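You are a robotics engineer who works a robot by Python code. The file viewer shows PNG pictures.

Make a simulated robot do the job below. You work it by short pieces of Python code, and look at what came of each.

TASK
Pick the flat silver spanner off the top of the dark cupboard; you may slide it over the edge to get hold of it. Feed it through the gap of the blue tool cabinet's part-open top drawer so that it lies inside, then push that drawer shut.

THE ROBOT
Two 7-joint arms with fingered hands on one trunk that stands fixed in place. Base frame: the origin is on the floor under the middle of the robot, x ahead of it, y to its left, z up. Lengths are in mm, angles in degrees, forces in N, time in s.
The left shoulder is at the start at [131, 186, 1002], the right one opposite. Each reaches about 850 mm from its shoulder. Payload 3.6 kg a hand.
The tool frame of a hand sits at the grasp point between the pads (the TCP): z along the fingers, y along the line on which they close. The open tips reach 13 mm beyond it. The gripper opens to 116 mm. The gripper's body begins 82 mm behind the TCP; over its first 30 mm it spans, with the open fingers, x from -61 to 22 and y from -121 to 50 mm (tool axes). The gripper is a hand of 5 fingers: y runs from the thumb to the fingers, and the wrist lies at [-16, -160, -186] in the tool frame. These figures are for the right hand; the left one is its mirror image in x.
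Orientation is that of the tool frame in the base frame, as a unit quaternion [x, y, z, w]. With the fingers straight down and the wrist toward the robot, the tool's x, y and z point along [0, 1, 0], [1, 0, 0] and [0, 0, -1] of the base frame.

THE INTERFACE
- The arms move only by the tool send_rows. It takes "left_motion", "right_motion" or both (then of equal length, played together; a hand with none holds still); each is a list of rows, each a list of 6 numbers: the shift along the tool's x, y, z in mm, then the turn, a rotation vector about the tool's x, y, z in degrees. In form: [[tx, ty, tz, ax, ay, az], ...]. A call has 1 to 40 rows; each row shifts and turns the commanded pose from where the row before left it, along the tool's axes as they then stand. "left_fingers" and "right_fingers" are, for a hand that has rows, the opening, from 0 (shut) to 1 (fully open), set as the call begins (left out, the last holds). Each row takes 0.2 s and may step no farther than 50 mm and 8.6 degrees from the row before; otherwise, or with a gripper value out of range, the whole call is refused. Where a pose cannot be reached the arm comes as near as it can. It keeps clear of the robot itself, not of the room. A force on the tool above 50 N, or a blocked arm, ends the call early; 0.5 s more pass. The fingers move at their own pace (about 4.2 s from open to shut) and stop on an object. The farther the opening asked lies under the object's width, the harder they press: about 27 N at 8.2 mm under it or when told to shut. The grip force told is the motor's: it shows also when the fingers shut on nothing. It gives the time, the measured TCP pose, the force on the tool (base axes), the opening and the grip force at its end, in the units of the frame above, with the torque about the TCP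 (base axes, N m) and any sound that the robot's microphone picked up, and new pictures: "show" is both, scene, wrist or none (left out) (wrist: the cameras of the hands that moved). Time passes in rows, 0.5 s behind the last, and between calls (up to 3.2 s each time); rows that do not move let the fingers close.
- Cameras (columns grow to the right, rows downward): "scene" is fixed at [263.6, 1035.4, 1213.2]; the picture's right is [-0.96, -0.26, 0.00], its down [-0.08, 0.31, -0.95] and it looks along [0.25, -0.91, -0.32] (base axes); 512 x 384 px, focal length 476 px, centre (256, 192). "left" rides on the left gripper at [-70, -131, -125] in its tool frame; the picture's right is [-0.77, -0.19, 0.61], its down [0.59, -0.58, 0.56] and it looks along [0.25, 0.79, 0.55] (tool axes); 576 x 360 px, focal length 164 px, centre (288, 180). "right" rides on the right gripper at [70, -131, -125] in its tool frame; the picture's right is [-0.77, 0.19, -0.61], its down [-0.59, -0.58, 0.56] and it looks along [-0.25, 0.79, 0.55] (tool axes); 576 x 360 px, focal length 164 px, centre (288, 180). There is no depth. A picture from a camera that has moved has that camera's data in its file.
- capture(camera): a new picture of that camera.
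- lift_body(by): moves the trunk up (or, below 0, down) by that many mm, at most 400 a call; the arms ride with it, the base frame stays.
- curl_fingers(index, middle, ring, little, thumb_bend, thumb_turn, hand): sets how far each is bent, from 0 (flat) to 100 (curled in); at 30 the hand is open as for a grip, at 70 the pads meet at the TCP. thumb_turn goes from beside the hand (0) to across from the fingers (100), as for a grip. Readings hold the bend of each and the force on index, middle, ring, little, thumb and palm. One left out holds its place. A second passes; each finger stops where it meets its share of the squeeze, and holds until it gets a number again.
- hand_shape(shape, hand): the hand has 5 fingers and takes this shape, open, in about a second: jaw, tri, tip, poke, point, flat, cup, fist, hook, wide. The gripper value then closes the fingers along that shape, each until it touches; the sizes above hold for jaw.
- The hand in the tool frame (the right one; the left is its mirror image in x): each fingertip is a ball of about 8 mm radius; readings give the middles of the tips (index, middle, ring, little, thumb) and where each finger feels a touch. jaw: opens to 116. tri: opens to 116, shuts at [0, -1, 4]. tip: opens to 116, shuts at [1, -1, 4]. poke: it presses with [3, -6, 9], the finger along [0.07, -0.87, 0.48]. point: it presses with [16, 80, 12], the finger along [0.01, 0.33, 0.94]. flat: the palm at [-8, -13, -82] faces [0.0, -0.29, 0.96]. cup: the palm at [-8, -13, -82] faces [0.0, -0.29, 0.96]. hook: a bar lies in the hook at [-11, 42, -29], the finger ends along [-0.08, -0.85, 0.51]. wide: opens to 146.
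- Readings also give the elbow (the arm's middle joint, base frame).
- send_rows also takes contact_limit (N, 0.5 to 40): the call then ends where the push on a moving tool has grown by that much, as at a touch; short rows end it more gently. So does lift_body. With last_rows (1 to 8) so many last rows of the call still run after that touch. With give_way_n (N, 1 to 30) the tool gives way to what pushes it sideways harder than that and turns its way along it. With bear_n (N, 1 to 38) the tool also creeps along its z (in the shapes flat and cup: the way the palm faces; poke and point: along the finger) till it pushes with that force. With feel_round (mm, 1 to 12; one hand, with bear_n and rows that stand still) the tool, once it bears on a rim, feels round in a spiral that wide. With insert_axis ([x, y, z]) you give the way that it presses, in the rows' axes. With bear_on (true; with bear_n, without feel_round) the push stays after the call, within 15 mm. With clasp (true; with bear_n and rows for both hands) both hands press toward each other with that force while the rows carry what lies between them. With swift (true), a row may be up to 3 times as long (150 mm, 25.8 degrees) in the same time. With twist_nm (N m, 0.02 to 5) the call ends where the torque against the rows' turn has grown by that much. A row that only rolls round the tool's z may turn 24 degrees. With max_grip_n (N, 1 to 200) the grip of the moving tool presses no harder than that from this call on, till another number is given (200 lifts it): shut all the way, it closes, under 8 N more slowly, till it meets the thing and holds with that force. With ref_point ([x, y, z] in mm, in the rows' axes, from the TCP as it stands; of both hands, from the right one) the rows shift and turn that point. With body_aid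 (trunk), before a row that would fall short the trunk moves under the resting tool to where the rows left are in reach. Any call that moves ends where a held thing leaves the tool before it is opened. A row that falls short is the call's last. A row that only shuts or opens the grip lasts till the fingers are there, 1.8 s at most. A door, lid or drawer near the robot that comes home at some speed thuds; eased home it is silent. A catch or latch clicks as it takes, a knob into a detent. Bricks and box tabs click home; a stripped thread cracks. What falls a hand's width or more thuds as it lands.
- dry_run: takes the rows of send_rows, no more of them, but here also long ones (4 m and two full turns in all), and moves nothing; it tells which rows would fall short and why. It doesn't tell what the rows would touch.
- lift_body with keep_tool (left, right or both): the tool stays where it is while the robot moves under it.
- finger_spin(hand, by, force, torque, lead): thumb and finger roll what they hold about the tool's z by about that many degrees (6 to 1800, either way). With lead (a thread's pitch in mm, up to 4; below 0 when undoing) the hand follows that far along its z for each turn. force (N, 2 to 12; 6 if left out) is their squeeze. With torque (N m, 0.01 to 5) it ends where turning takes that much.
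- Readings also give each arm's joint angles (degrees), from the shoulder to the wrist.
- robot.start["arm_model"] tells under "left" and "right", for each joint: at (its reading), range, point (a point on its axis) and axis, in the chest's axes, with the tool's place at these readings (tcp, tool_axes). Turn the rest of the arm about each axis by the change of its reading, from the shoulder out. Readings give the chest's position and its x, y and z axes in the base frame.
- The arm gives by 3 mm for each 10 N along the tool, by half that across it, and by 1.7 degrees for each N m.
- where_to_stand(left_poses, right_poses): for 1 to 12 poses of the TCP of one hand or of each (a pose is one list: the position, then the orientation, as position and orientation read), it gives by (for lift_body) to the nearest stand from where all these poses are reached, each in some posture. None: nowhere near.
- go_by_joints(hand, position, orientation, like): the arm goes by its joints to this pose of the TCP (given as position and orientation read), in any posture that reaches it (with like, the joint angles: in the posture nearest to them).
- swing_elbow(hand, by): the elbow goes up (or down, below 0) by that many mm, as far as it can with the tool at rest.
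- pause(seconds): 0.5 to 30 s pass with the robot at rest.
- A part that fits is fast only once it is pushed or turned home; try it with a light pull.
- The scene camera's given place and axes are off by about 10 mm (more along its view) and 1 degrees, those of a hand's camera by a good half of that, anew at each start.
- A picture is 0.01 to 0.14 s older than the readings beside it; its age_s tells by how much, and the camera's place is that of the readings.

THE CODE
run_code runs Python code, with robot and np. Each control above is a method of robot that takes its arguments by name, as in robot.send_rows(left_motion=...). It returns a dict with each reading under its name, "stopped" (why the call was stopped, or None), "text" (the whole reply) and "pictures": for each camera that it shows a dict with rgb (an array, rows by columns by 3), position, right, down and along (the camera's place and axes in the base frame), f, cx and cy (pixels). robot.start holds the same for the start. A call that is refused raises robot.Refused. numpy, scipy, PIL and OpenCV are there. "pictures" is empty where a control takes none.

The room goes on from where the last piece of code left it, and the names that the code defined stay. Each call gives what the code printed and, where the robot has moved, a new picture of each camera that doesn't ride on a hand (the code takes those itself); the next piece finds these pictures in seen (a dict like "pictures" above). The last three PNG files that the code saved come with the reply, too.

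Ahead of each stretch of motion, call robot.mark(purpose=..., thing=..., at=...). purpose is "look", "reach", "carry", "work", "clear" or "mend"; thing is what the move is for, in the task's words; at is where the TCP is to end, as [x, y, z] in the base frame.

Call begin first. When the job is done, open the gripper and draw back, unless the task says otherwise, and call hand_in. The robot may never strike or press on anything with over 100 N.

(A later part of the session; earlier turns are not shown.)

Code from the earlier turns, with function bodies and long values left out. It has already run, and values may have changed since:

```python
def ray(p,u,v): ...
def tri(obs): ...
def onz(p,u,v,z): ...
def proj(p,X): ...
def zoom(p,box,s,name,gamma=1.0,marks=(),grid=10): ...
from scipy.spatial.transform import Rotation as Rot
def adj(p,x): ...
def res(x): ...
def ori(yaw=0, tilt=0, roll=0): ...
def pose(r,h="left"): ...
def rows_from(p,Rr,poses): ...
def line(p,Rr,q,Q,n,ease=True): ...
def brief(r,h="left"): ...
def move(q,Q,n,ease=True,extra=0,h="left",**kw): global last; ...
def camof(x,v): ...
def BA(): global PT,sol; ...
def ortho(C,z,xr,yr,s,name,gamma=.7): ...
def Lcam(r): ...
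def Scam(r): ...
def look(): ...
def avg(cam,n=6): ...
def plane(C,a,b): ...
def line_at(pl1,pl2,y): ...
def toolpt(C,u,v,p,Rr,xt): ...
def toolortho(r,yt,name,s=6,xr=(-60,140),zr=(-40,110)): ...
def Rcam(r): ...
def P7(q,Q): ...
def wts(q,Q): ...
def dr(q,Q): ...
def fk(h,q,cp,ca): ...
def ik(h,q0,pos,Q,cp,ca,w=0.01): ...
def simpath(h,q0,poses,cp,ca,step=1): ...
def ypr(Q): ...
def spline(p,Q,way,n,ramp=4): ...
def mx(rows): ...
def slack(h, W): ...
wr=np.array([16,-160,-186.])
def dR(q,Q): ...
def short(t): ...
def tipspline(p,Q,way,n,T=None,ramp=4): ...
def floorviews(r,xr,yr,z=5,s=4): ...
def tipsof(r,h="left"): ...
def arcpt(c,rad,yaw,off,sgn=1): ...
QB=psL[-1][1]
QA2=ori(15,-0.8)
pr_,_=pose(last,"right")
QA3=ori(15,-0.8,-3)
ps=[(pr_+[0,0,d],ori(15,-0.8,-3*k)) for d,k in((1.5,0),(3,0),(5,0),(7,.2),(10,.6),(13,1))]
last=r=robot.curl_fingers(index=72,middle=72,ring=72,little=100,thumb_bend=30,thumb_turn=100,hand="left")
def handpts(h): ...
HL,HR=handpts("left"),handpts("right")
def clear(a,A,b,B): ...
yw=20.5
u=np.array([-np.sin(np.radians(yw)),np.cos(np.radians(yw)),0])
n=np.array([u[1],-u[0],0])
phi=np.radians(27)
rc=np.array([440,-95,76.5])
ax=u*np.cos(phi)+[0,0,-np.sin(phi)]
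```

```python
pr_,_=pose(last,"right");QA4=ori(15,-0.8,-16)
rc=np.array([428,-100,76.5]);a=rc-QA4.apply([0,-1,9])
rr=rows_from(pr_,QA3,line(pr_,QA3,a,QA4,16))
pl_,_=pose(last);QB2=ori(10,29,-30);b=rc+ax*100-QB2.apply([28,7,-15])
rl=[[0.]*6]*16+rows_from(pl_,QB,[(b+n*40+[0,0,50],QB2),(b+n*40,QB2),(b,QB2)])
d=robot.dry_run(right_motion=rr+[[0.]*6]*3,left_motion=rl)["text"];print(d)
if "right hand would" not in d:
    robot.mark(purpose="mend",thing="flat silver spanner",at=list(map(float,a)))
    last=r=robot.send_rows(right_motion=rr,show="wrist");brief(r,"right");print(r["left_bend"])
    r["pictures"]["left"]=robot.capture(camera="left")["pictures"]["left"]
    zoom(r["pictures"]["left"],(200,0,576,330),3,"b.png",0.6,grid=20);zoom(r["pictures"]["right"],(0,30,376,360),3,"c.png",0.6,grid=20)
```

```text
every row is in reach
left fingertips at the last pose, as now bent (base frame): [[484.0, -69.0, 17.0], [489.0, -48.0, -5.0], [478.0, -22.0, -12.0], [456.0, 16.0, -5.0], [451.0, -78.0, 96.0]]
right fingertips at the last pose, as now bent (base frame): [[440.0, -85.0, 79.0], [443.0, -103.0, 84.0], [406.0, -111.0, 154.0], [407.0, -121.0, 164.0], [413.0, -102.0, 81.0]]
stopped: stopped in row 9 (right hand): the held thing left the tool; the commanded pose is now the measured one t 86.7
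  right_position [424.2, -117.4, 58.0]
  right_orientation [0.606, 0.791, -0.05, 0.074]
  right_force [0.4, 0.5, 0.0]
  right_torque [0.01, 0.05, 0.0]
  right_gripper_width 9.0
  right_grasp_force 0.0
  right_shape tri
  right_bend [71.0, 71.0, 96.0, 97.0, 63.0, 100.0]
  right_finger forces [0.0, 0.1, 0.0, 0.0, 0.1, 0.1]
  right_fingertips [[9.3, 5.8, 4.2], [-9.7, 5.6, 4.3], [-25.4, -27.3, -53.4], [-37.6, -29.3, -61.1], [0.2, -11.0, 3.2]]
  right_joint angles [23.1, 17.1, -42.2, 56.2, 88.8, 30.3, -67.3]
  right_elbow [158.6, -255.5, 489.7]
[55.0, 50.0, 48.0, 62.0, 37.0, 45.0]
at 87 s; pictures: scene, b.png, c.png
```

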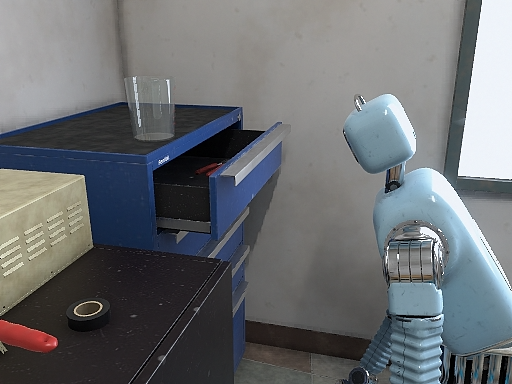

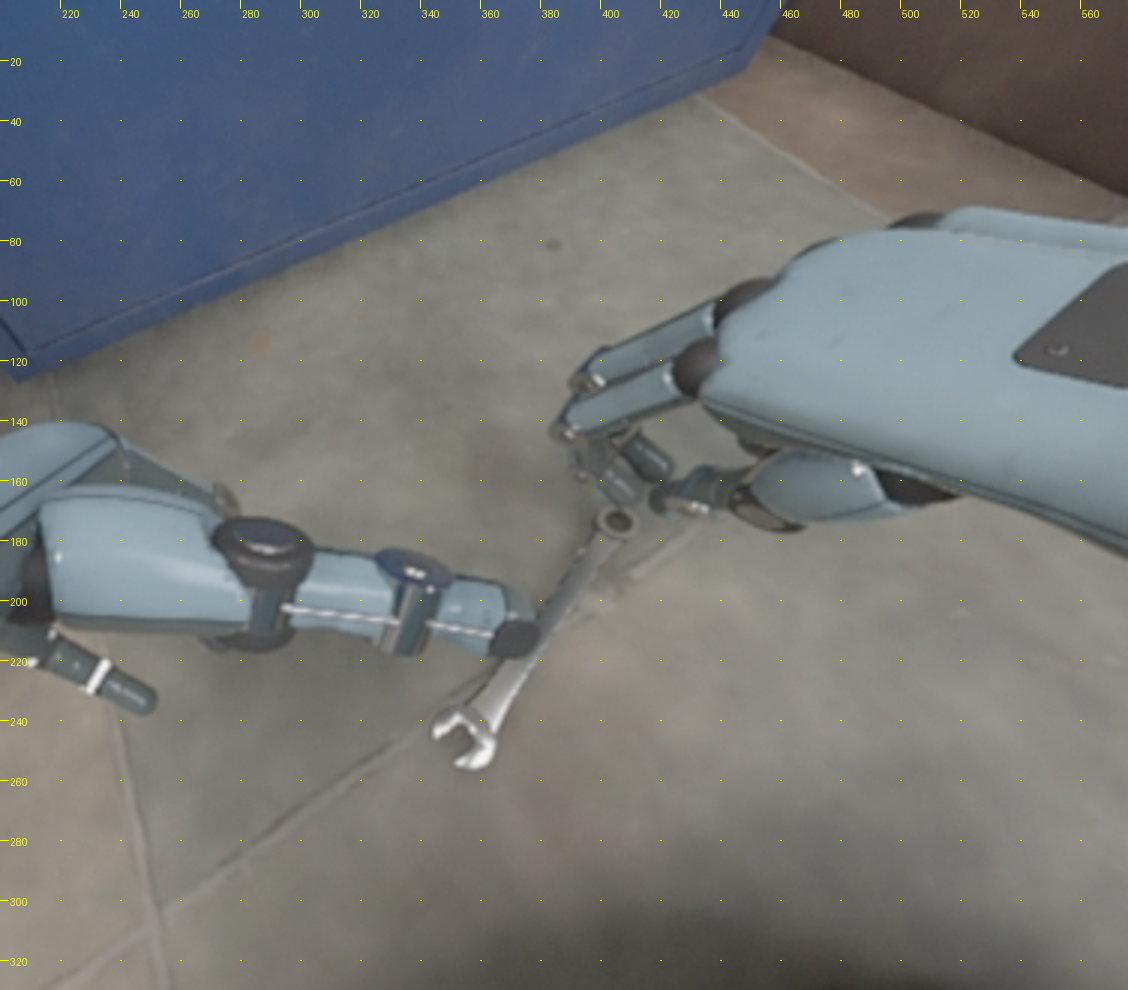

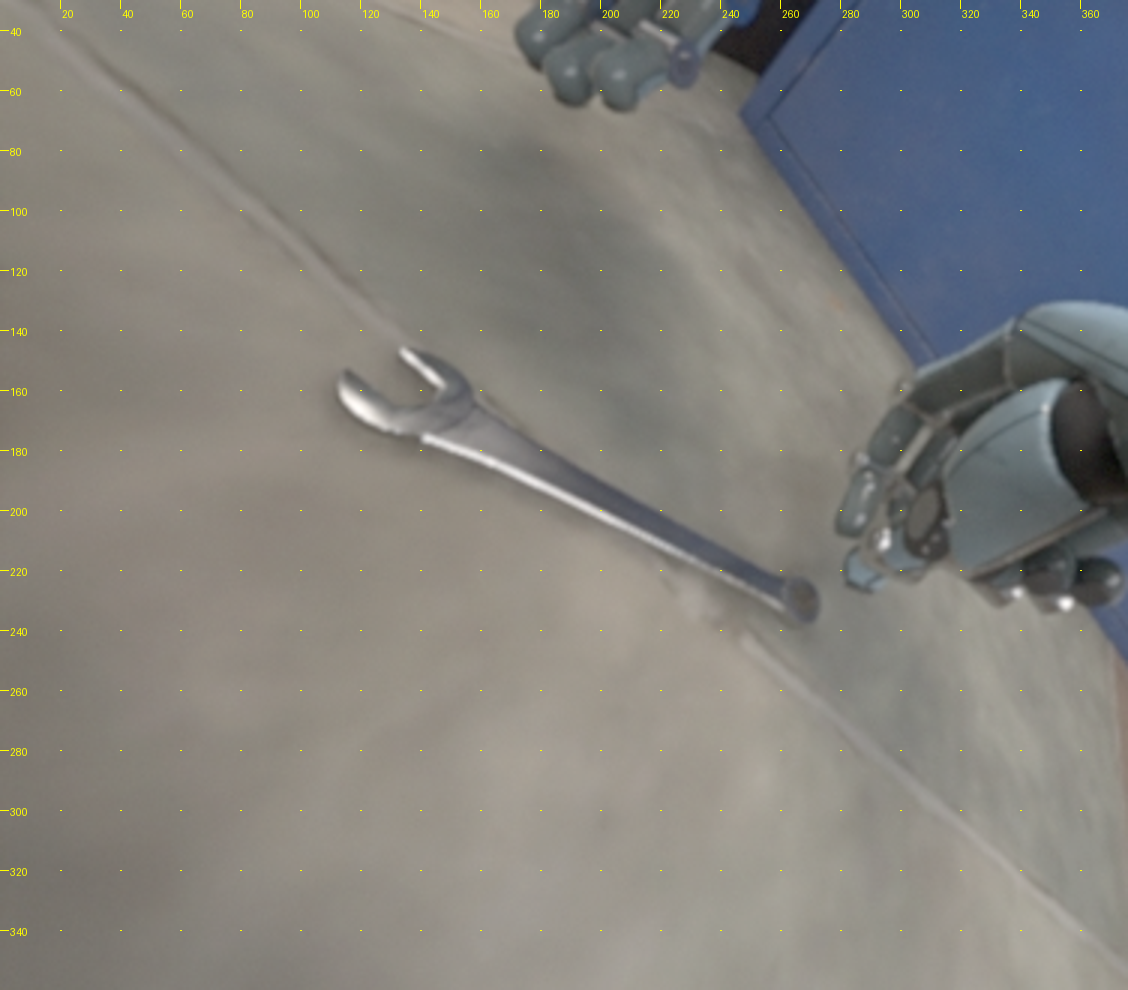

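```python
CL,CR=Lcam(last),Rcam(last)
rg_=tri([(CL,618/3+200,521/3),(CR,800/3,600/3+30)]);print(rg_,onz(CL,618/3+200,521/3,8))
pr_,Qr_=pose(last,"right");QA=ori(17,1.5)
tg=np.r_[rg_[0][:2],28]
rr=rows_from(pr_,Qr_,line(pr_,Qr_,tg,QA,8))
d=robot.dry_run(right_motion=rr+[[0,0,16,0,0,0]])["text"];print(d)
if d.startswith("every"):
    robot.mark(purpose="mend",thing="flat silver spanner",at=[float(tg[0]),float(tg[1]),13])
    last=r=robot.send_rows(right_motion=rr,right_fingers=0.27,show="wrist");brief(r,"right");print(r["left_bend"],r["left_fingertips"])
    print(tipsof(r,"right"))
    floorviews(r,(340,480),(-180,60),z=8,s=5)
```

```text
(array([ 420.5, -124.5,    9. ]), [0.2, 0.2]) [ 420.6 -125.1    8. ]
every row is in reach
right fingertips at the last pose, as now bent (base frame): [[420.0, -116.0, 9.0], [426.0, -132.0, 8.0], [403.0, -157.0, 64.0], [404.0, -168.0, 73.0], [405.0, -129.0, 9.0]]
stopped: None t 89.9
  right_position [420.1, -123.8, 27.9]
  right_orientation [0.594, 0.804, -0.01, -0.008]
  right_force [-0.1, -0.3, 0.5]
  right_torque [0.0, 0.0, 0.0]
  right_gripper_width 30.5
  right_grasp_force 0.1
  right_shape tri
  right_bend [59.0, 59.0, 95.0, 96.0, 59.0, 100.0]
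  right_finger forces [0.1, 0.1, 0.0, 0.0, 0.1, 0.1]
  right_fingertips [[10.4, 22.9, 5.5], [-9.5, 23.4, 3.8], [-26.7, -27.6, -51.5], [-37.1, -28.6, -60.3], [-0.1, -23.9, 3.7]]
  right_joint angles [31.6, 20.6, -54.9, 42.7, 77.3, 27.6, -33.3]
  right_elbow [206.8, -261.6, 490.6]
[70.0, 68.0, 64.0, 72.0, 37.0, 79.0] [[-8.6, 5.9, 5.3], [9.7, 7.7, 8.1], [27.4, 13.0, 7.1], [50.9, 0.2, -15.1], [-28.6, -70.6, 1.5]]
[[ 438.8 -107.2   21.8]
 [ 445.2 -126.    23.5]
 [ 402.8 -157.1   80.1]
 [ 405.2 -167.3   88.9]
 [ 397.2 -130.9   24.8]]
at 90 s; pictures: scene, b.png, c.png
```

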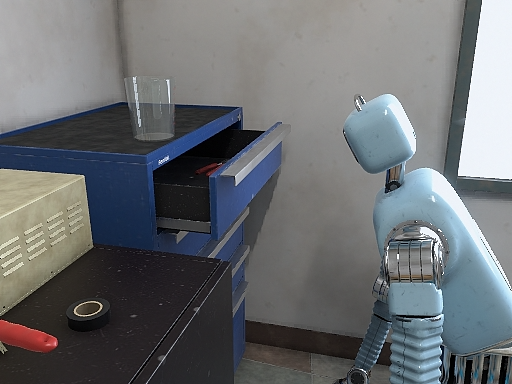

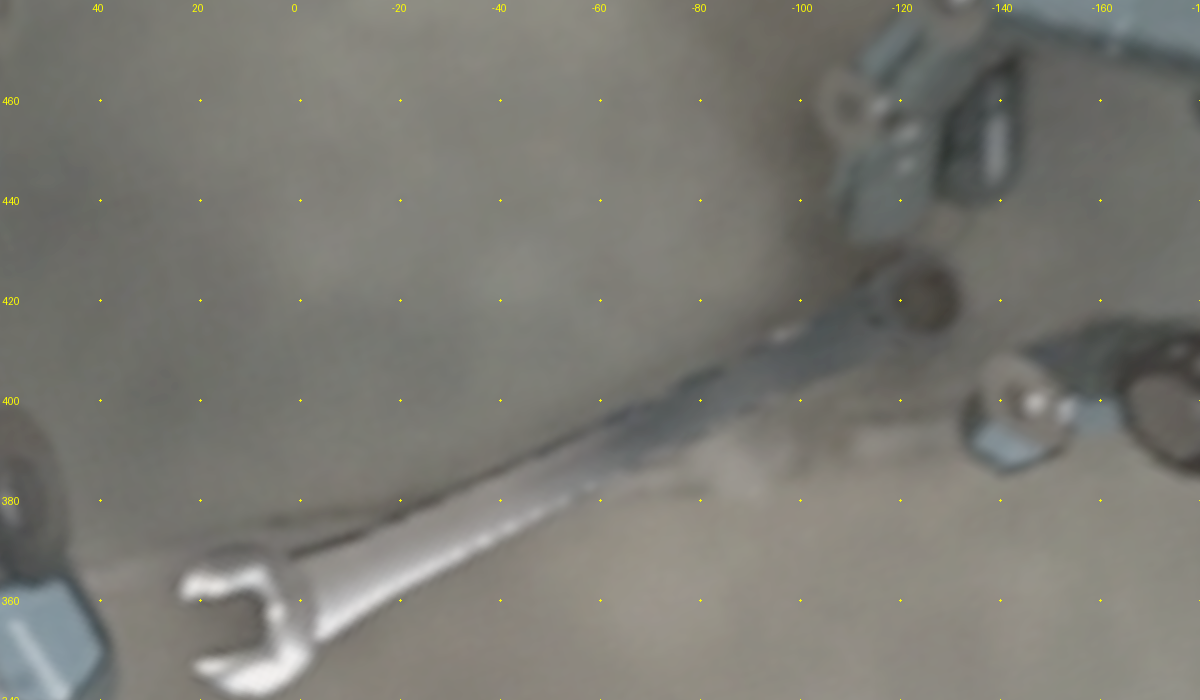

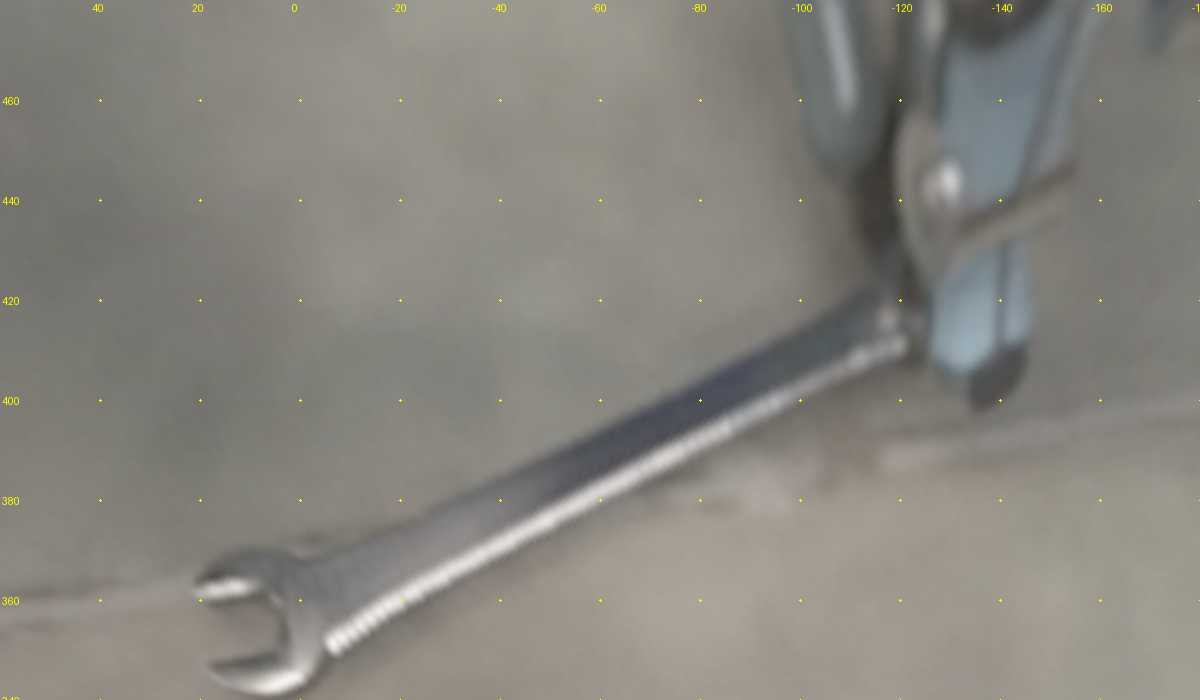

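```python
pr_,_=pose(last,"right");pl_,_=pose(last)
QA2=ori(23,2)
def uvec(yw):return np.array([-np.sin(np.radians(yw)),np.cos(np.radians(yw)),0]),np.array([np.cos(np.radians(yw)),np.sin(np.radians(yw)),0])
u,n=uvec(12);a1=np.array([432,-95,14.]);A1=ori(10,2);piv=np.r_[a1[:2],0]+u*160
Rz=Rot.from_rotvec(-n*np.radians(24));a2=piv+Rz.apply(a1-piv);A2=Rz*A1
for cfg in((2,29,-32),(2,35,-32),(0,33,-35),(-3,33,-33)):
    B=ori(*cfg);b=piv+Rz.apply(-u*62+[0,0,3])-B.apply([28,7,-15])
    print(cfg,b.round(),[clear(a2,A2,b+n*k,B)[0] for k in(40,20,0)],clear(a2,A2,b,B)[1:],slack("left",b+n*35+B.apply(wr))[0])
print(robot.dry_run(right_motion=rows_from(pr_,QA,[([421,-126.5,12],QA2),(a1,A1),(a2,A2),(a2,A2),(a2,A2)]),left_motion=[[0.]*6]*3+rows_from(pl_,QB,[(b+n*40,B),(b,B)]))["text"])
```

```text
(2, 29, -32) [398. -22.  35.] [np.float64(38.2), np.float64(26.9), np.float64(16.7)] (array([ -16., -117., -147.]), array([ -72., -139., -131.])) 8.2
(2, 35, -32) [397. -21.  36.] [np.float64(38.2), np.float64(34.4), np.float64(27.9)] (array([ -16., -100., -132.]), array([ -72., -139., -131.])) 5.2
(0, 33, -35) [396. -21.  37.] [np.float64(36.9), np.float64(32.6), np.float64(28.1)] (array([ 9., 24., -2.]), array([ -9.,  44., -34.])) 0.6
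(-3, 33, -33) [395. -20.  36.] [np.float64(37.6), np.float64(31.7), np.float64(26.5)] (array([ 9., 24., -2.]), array([ -9.,  38., -46.])) 2.1
right hand would fall short: row 3, 4, 5 (row 3: the arm would meet the robot's body; short by 13.0 mm and 5.0 degrees; no clear posture reaches the last pose from here; it does with the tool turned by [-2.0, 14.0, -6.0] degrees about the base axes; with body_aid the robot looks for a place from which the rows are in reach)
left fingertips at the last pose, as now bent (base frame): [[396.0, -31.0, 35.0], [397.0, -18.0, 21.0], [402.0, -4.0, 9.0], [405.0, 29.0, 19.0], [334.0, -21.0, 84.0]]
right fingertips at the last pose, as now bent (base frame): [[449.0, -66.0, 70.0], [452.0, -83.0, 78.0], [403.0, -84.0, 136.0], [402.0, -91.0, 149.0], [405.0, -82.0, 75.0]]
at 90 s; pictures: scene
```

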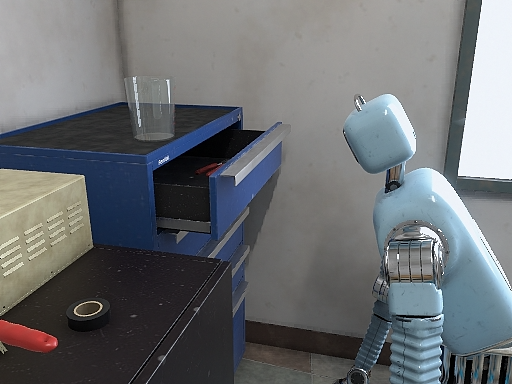

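```python
def trial(x,y,ys,ya,ta,phi=24,cfg=None):
    u,n=uvec(ys);a1=np.array([x,y,14.]);A1=ori(ya,ta);piv=np.r_[a1[:2],0]+u*160
    way=[([421,-126.5,13],QA2),(a1,A1)]
    for f in(phi/2,phi):
        Rz=Rot.from_rotvec(-n*np.radians(f));way.append((piv+Rz.apply(a1-piv),Rz*A1))
    a2,A2=way[-1]
    B=ori(*(cfg or (ys-10,32,-30)));b=piv+Rz.apply(-u*62+[0,0,3])-B.apply([28,7,-15])
    t=robot.dry_run(right_motion=rows_from(pr_,QA,way+[way[-1]]*2),left_motion=[[0.]*6]*4+rows_from(pl_,QB,[(b+n*32,B),(b,B)]))["text"]
    t=" | ".join(l[:95] for l in t.split("\n") if "fingertips" not in l)
    print((x,y,ys,ya,ta),"Aslack",slack("right",a1+A1.apply([-16,-160,-186]))[0],"Bslack",slack("left",b+n*32+B.apply(wr))[0],"clr",clear(a2,A2,b,B)[0],"cam",(a2+A2.apply([72,-139,-131])).round(),t)
for c in((445,-90,10,8,3),(450,-80,10,8,4),(460,-70,15,15,5),(440,-95,0,0,3),(445,-85,0,0,4),(460,-50,20,20,5),(470,-50,15,15,7)):trial(*c)
```

```text
(445, -90, 10, 8, 3) Aslack 5.9 Bslack 4.7 clr 13.8 cam [292.  31. 173.] every row is in reach
(450, -80, 10, 8, 4) Aslack 5.8 Bslack 4.0 clr 11.7 cam [300.  42. 175.] every row is in reach
(460, -70, 15, 15, 5) Aslack 5.3 Bslack 7.5 clr 11.5 cam [300.  36. 179.] every row is in reach
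(440, -95, 0, 0, 3) Aslack 5.4 Bslack -7.5 clr 15.6 cam [308.  46. 175.] left hand would fall short: row 5 (row 5: the arm is stretched; short by 7.0 mm and 1.0 degrees
(445, -85, 0, 0, 4) Aslack 5.2 Bslack -8.4 clr 13.5 cam [315.  57. 177.] left hand would fall short: row 5 (row 5: the arm is stretched; short by 7.0 mm and 1.0 degrees
(460, -50, 20, 20, 5) Aslack 3.2 Bslack 14.4 clr 11.5 cam [292.  41. 179.] every row is in reach
(470, -50, 15, 15, 7) Aslack 3.4 Bslack 5.3 clr 7.3 cam [315.  59. 183.] every row is in reach
at 90 s; pictures: scene
```

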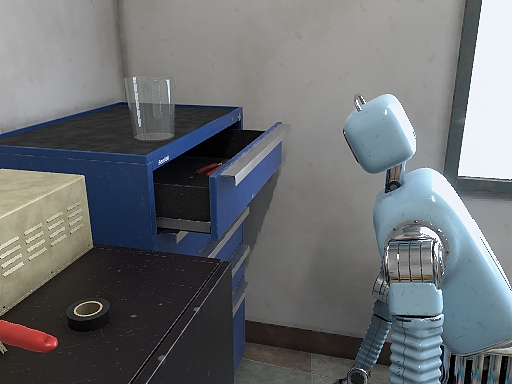

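```python
trial(452,-78,15,13,3.5)
QA2=ori(23,3.2)
ps=line(pr_,QA,[421,-126.5,19],QA2,3,ease=False);ps+=line(*ps[-1],[421,-126.5,11],QA2,6,ease=False)
last=r=robot.send_rows(right_motion=rows_from(pr_,QA,ps),contact_limit=2.5);print(r["stopped"],r["right_position"],r["right_finger forces"],r.get("right_touch"))
if r["right_position"][2]<16.5:
    last=r=robot.send_rows(right_motion=[[0]*6]*6,right_fingers=0.0,max_grip_n=5.5,bear_n=2,show="wrist");brief(r,"right")
    print(r["left_bend"],r["left_fingertips"])
    floorviews(r,(340,480),(-180,60),z=8,s=5)
```

```text
(452, -78, 15, 13, 3.5) Aslack 5.0 Bslack 9.4 clr 12.8 cam [290.  30. 174.] every row is in reach
stopped in row 8 (right hand): the force on the tool changed by as much as was asked; the commanded pose now lies on the row's line, as far along as the tool got [421.1, -127.2, 14.6] [1.3, 0.1, 0.1, 0.0, 0.0, 0.0] [[14.5, 21.8, 13.7], None, None, None, None]
stopped: None t 95.2
  right_position [421.2, -127.9, 13.0]
  right_orientation [0.551, 0.834, -0.023, -0.017]
  right_force [0.1, -0.9, 1.6]
  right_mean force [0.5, -0.02, 2.43]
  right_torque [0.06, -0.03, 0.02]
  right_gripper_width 11.0
  right_grasp_force 5.3
  right_shape tri
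  right_bend [67.0, 66.0, 100.0, 100.0, 65.0, 100.0]
  right_finger forces [4.7, 3.8, 0.0, 0.0, 6.3, 0.0]
  right_fingertips [[10.0, 12.0, 5.3], [-9.0, 13.1, 5.1], [-25.4, -25.8, -63.2], [-38.1, -27.6, -70.7], [-0.6, -17.0, 3.1]]
  right_touch [[6.7, 9.1, 6.5], [-4.3, 9.4, 5.9], None, None, [0.5, -10.3, 2.5]]
  right_joint angles [37.2, 19.8, -64.1, 32.9, 70.1, 27.6, -19.8]
  right_elbow [228.3, -251.2, 487.1]
[72.0, 72.0, 72.0, 78.0, 37.0, 98.0] [[-8.3, 2.4, 2.7], [9.8, 3.5, 1.4], [28.4, 2.9, -3.7], [48.9, -1.7, -44.5], [1.3, -73.5, 0.5]]
at 95 s; pictures: scene, b.png, c.png
```

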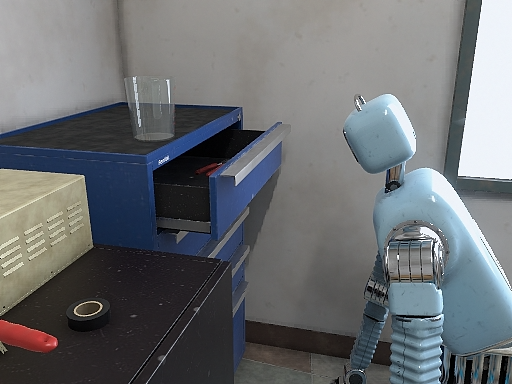

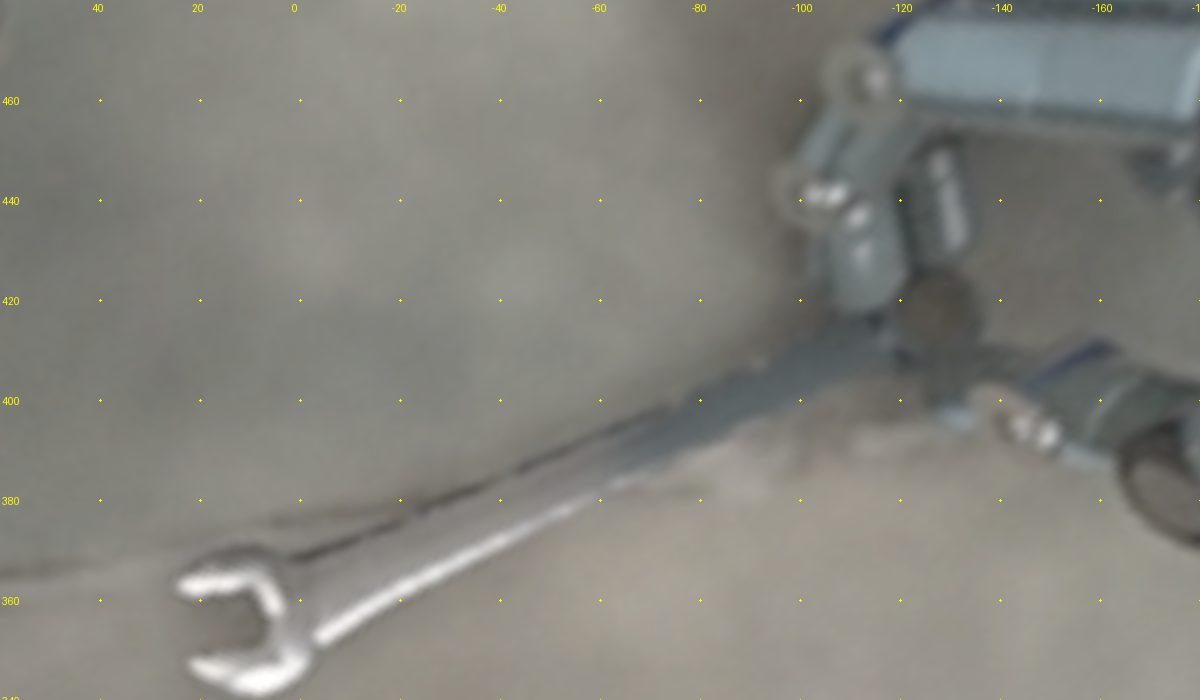

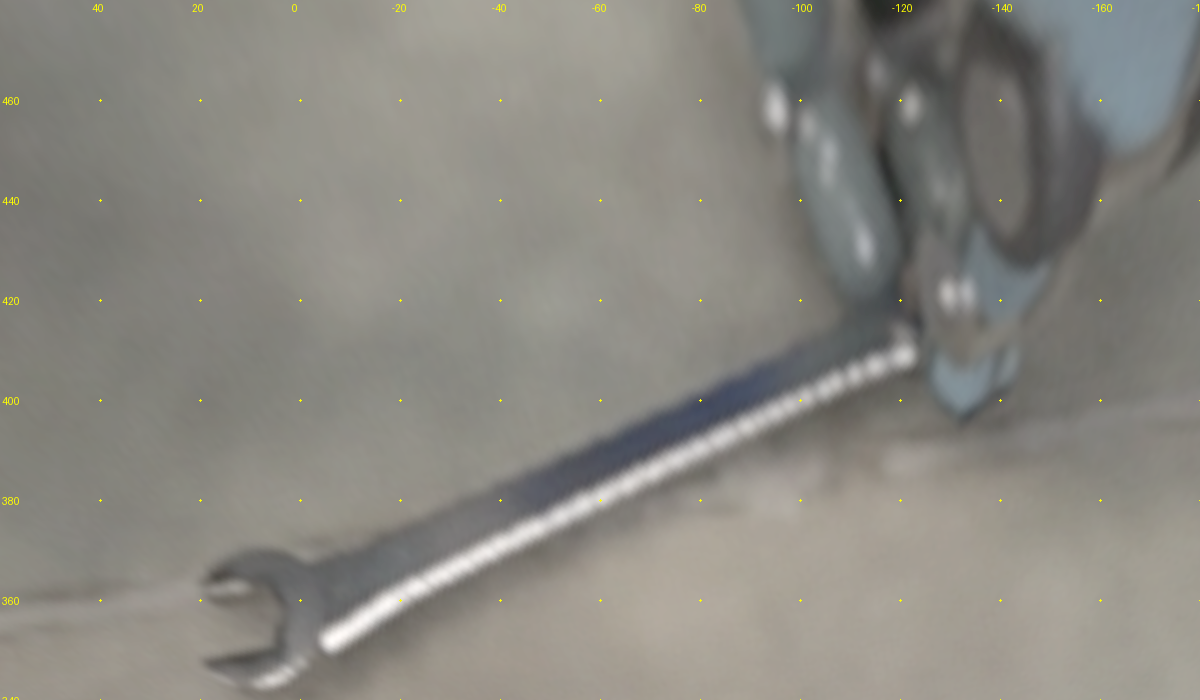

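```python
pr_,_=pose(last,"right");QA3=ori(13,3.5)
robot.mark(purpose="mend",thing="flat silver spanner",at=[452,-78,13])
last=r=robot.send_rows(right_motion=rows_from(pr_,QA2,line(pr_,QA2,[452,-78,pr_[2]],QA3,11)),bear_n=1.5,show="wrist");brief(r,"right")
print(r["left_bend"],r["left_fingertips"])
floorviews(r,(360,500),(-120,120),z=5,s=5)
```

```text
stopped: None t 97.9
  right_position [452.4, -76.3, 13.0]
  right_orientation [0.622, 0.783, -0.023, -0.019]
  right_force [-0.4, -0.1, 1.9]
  right_torque [0.01, 0.0, 0.03]
  right_gripper_width 10.2
  right_grasp_force 5.4
  right_shape tri
  right_bend [67.0, 67.0, 100.0, 100.0, 65.0, 100.0]
  right_finger forces [4.4, 2.9, 0.0, 0.0, 5.4, 0.0]
  right_fingertips [[10.6, 12.2, 4.6], [-9.0, 13.1, 5.1], [-25.4, -25.8, -63.2], [-38.1, -27.6, -70.7], [-0.4, -17.8, 3.4]]
  right_touch [[5.9, 8.2, 7.1], [-5.3, 7.4, 6.0], None, None, [-0.1, -10.7, 3.9]]
  right_joint angles [40.2, 8.4, -52.9, 24.7, 77.0, 27.4, -30.1]
  right_elbow [243.5, -188.1, 482.8]
[72.0, 72.0, 72.0, 78.0, 36.0, 98.0] [[-8.3, 2.4, 2.7], [9.8, 3.5, 1.4], [28.4, 2.9, -3.7], [50.2, -0.9, -45.6], [-0.5, -71.8, 1.9]]
at 98 s; pictures: scene, b.png, c.png
```

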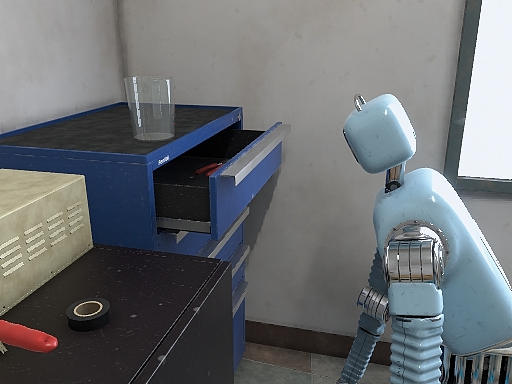

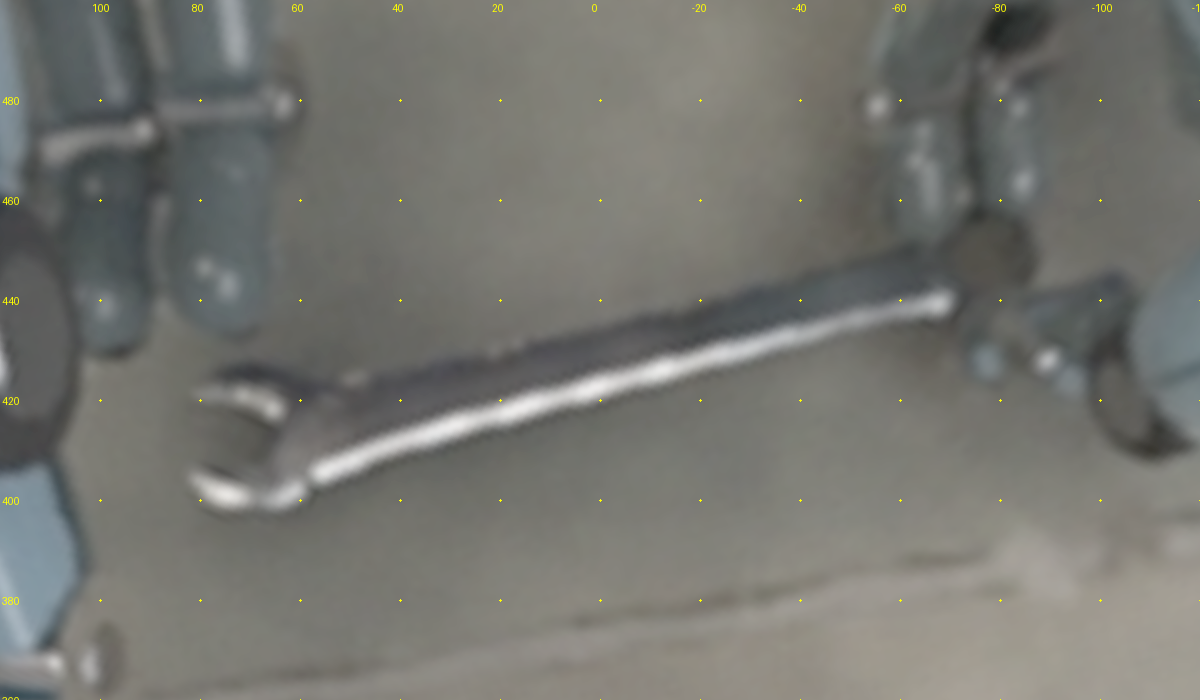

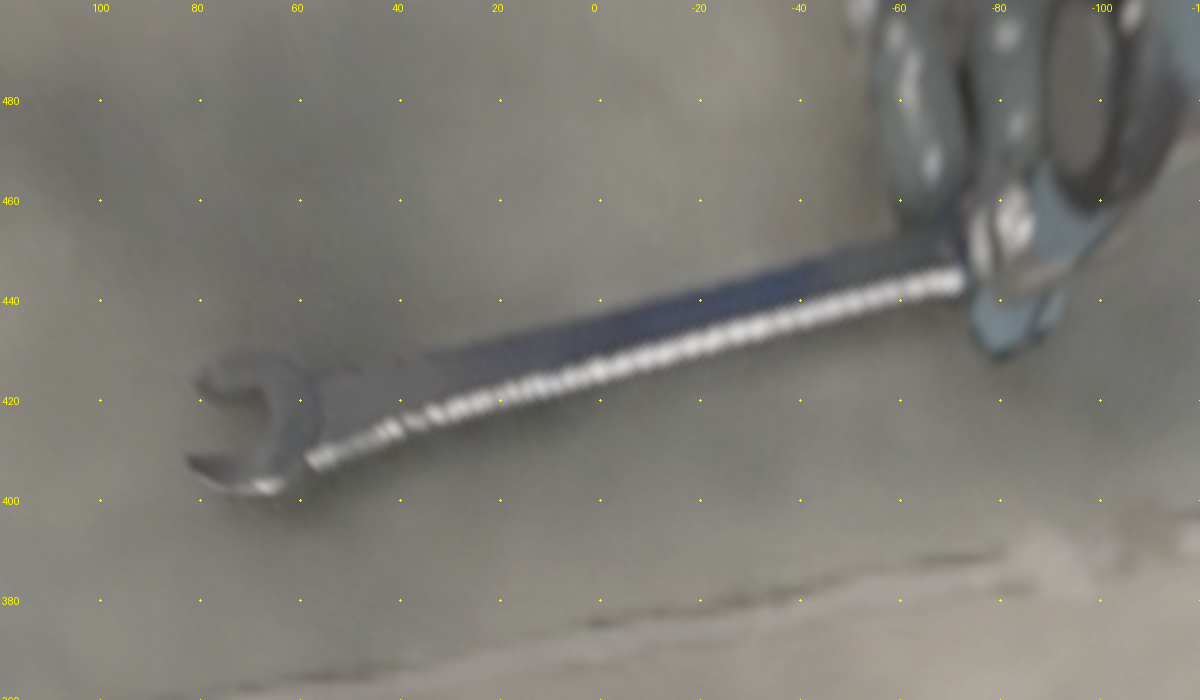

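```python
u,n=uvec(14);a1,_=pose(last,"right");piv=np.array([413.,81,0])
Rz=Rot.from_rotvec(-n*np.radians(25));QB2=ori(3,31,-30)
b=piv+Rz.apply(-u*63+[0,0,3])-QB2.apply([28,7,-15]);print(b)
pl_,_=pose(last);bp=b+n*34;bp[2]=42
a2,A2=piv+Rz.apply(a1-piv),Rz*QA3
print(clear(a1,QA3,bp,QB2),clear(a2,A2,bp,QB2),clear(a2,A2,b,QB2))
ps=line(pl_,QB,bp,QB2,10);rl=rows_from(pl_,QB,ps)
d=robot.dry_run(left_motion=rl)["text"];print(d)
if d.startswith("every"):
    robot.mark(purpose="mend",thing="flat silver spanner",at=list(map(float,b)))
    last=r=robot.send_rows(left_motion=rl,show="wrist");print(r["stopped"],r["right_finger forces"],r["right_touch"],r["left_force"]);print(tipsof(r))
    r["pictures"]["right"]=robot.capture(camera="right")["pictures"]["right"]
    zoom(Lcam(r),(180,80,460,320),4,"b.png",0.6,grid=20,marks=tipsof(r));zoom(Rcam(r),(100,40,340,260),5,"c.png",0.6,grid=20,marks=tipsof(r))
```

```text
[414.31064754  -2.72477067  35.33119638]
(np.float64(35.6), array([  9.,  37., -23.]), array([-9., 24., -2.])) (np.float64(33.8), array([ -16., -100., -132.]), array([ -72., -139., -131.])) (np.float64(11.4), array([ -16., -100., -132.]), array([ -72., -139., -131.]))
every row is in reach
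left fingertips at the last pose, as now bent (base frame): [[449.0, -3.0, 43.0], [448.0, 14.0, 35.0], [450.0, 31.0, 29.0], [466.0, 70.0, 52.0], [383.0, 20.0, 73.0]]
None [4.9, 3.0, 0.0, 0.0, 5.4, 0.1] [[7.6, 7.7, 7.6], [-4.5, 7.9, 5.8], None, None, [0.0, -11.2, 4.4]] [0.0, 0.3, -0.1]
[[448.9  -2.8  42.8]
 [449.6  13.2  34.3]
 [450.7  31.8  29.2]
 [466.9  70.5  51.2]
 [382.5  22.3  74.6]]
at 101 s; pictures: scene, b.png, c.png
```

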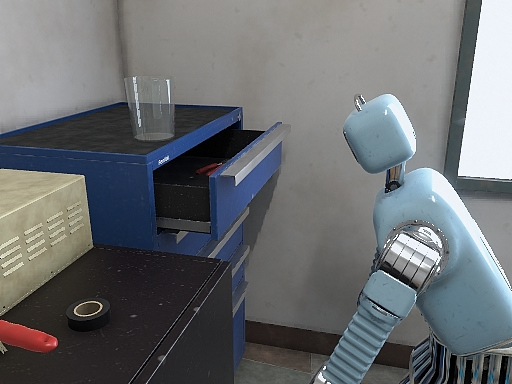

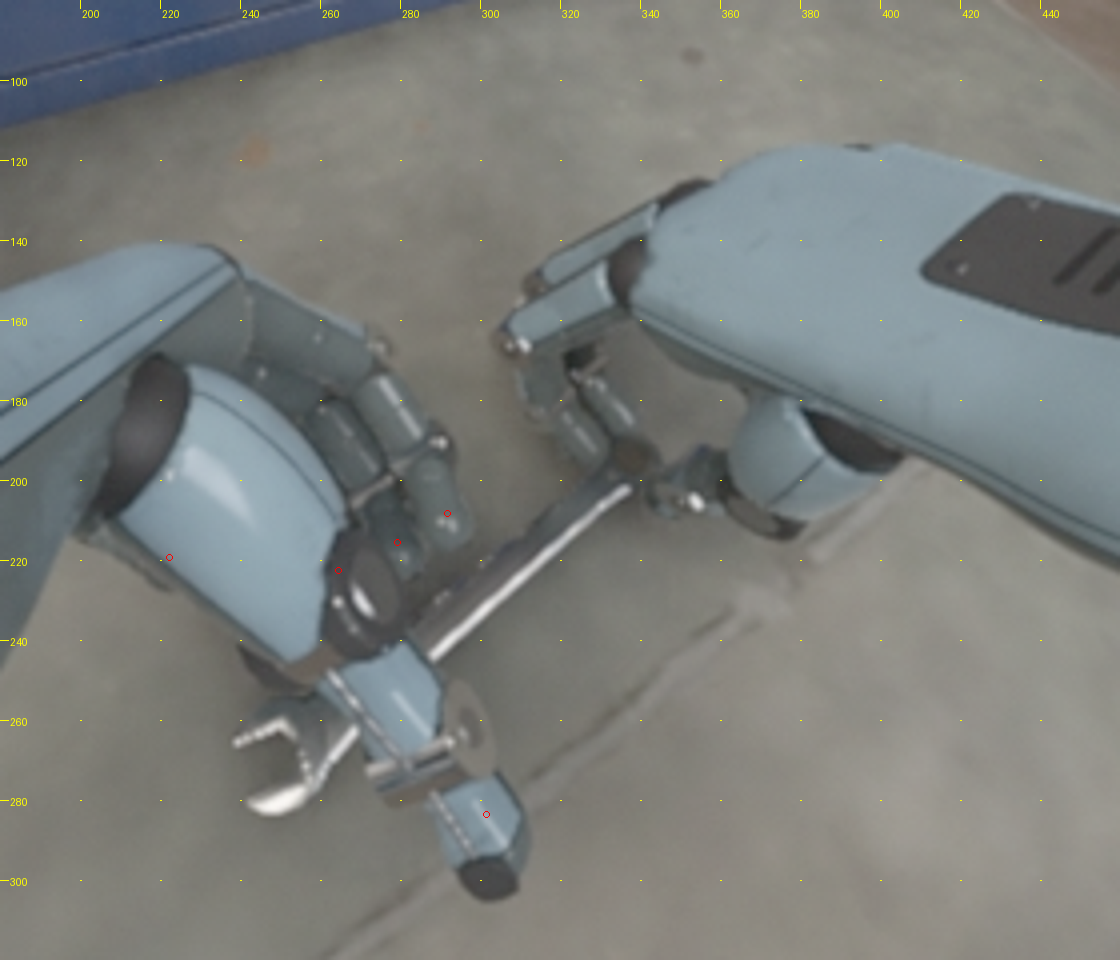

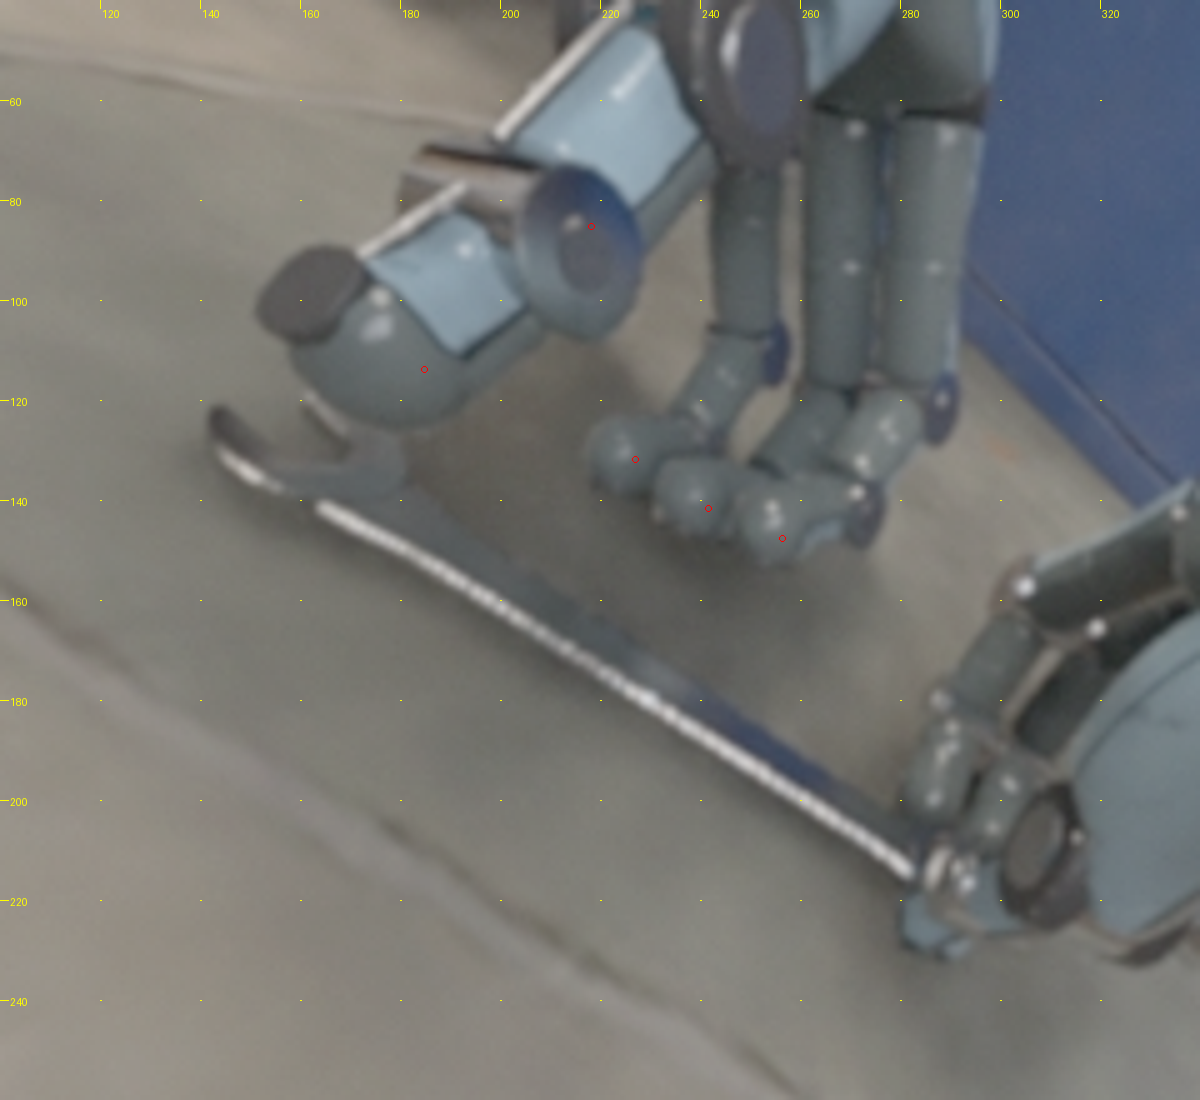

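```python
pl_,_=pose(last)
ps=[(pl_+n*5+[0,0,-3],QB2)]+[(pl_+n*5+[0,0,-3-2*k],QB2) for k in range(1,8)];ps.append((ps[-1][0]+[0,0,1.5],QB2))
rl=rows_from(pl_,QB2,ps);print(robot.dry_run(left_motion=rl)["text"][:200])
last=r=robot.send_rows(left_motion=rl,contact_limit=2,last_rows=1);print(r["stopped"],r["left_position"],r["left_force"],r["left_joint angles"]);print(tipsof(r))
a1,_=pose(last,"right");phi_now=0
def Apose(f):
    Rz=Rot.from_rotvec(-n*np.radians(f));return piv+Rz.apply(a1-piv),Rz*QA3
def liftA(f1,nrow):
    global last,phi_now
    fs=np.linspace(phi_now,f1,nrow+1)[1:]
    last=r=robot.send_rows(right_motion=rows_from(*Apose(phi_now),[Apose(f) for f in fs]),show="wrist");phi_now=f1
    print(f1,r["stopped"],r["right_position"],r["right_gripper_width"],r["right_finger forces"],r.get("right_touch"),r["right_fingertips"][4])
    r["pictures"]["left"]=robot.capture(camera="left")["pictures"]["left"];return r
def both(r):
    for h in("left","right"):
        if h not in r["pictures"]:r["pictures"][h]=robot.capture(camera=h)["pictures"][h]
    zoom(Lcam(r),(180,80,460,320),4,"b.png",0.6,grid=20,marks=tipsof(r));zoom(Rcam(r),(100,60,340,280),5,"c.png",0.6,grid=20,marks=tipsof(r))
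robot.mark(purpose="mend",thing="flat silver spanner",at=list(map(float,Apose(25)[0])))
r=liftA(9,10);both(r)
```

```text
every row is in reach
left fingertips at the last pose, as now bent (base frame): [[454.0, -1.0, 28.0], [453.0, 15.0, 20.0], [454.0, 32.0, 14.0], [471.0, 71.0, 36.0], [386.0, 24.0, 60.0]]
stopped in row 9 (left hand): the force on the tool changed by as much as was asked; the commanded pose now lies on the row's line, as far along as the tool got [451.4, 7.2, 25.8] [0.1, 0.0, 0.1] [53.9, 9.8, -75.6, 16.3, 5.1, 14.0, 96.6]
[[452.6  -1.7  26.9]
 [453.3  14.3  18.3]
 [455.   31.4  12.7]
 [470.6  71.6  35.1]
 [386.2  23.5  58.7]]
9 None [449.5, -74.5, 38.6] 10.2 [2.9, 2.8, 0.1, 0.0, 4.7, 0.0] [[5.6, 9.1, 5.3], [-5.3, 8.0, 4.3], None, None, [-0.2, -10.6, 3.9]] [0.9, -18.4, 2.5]
at 107 s; pictures: scene, b.png, c.png
```

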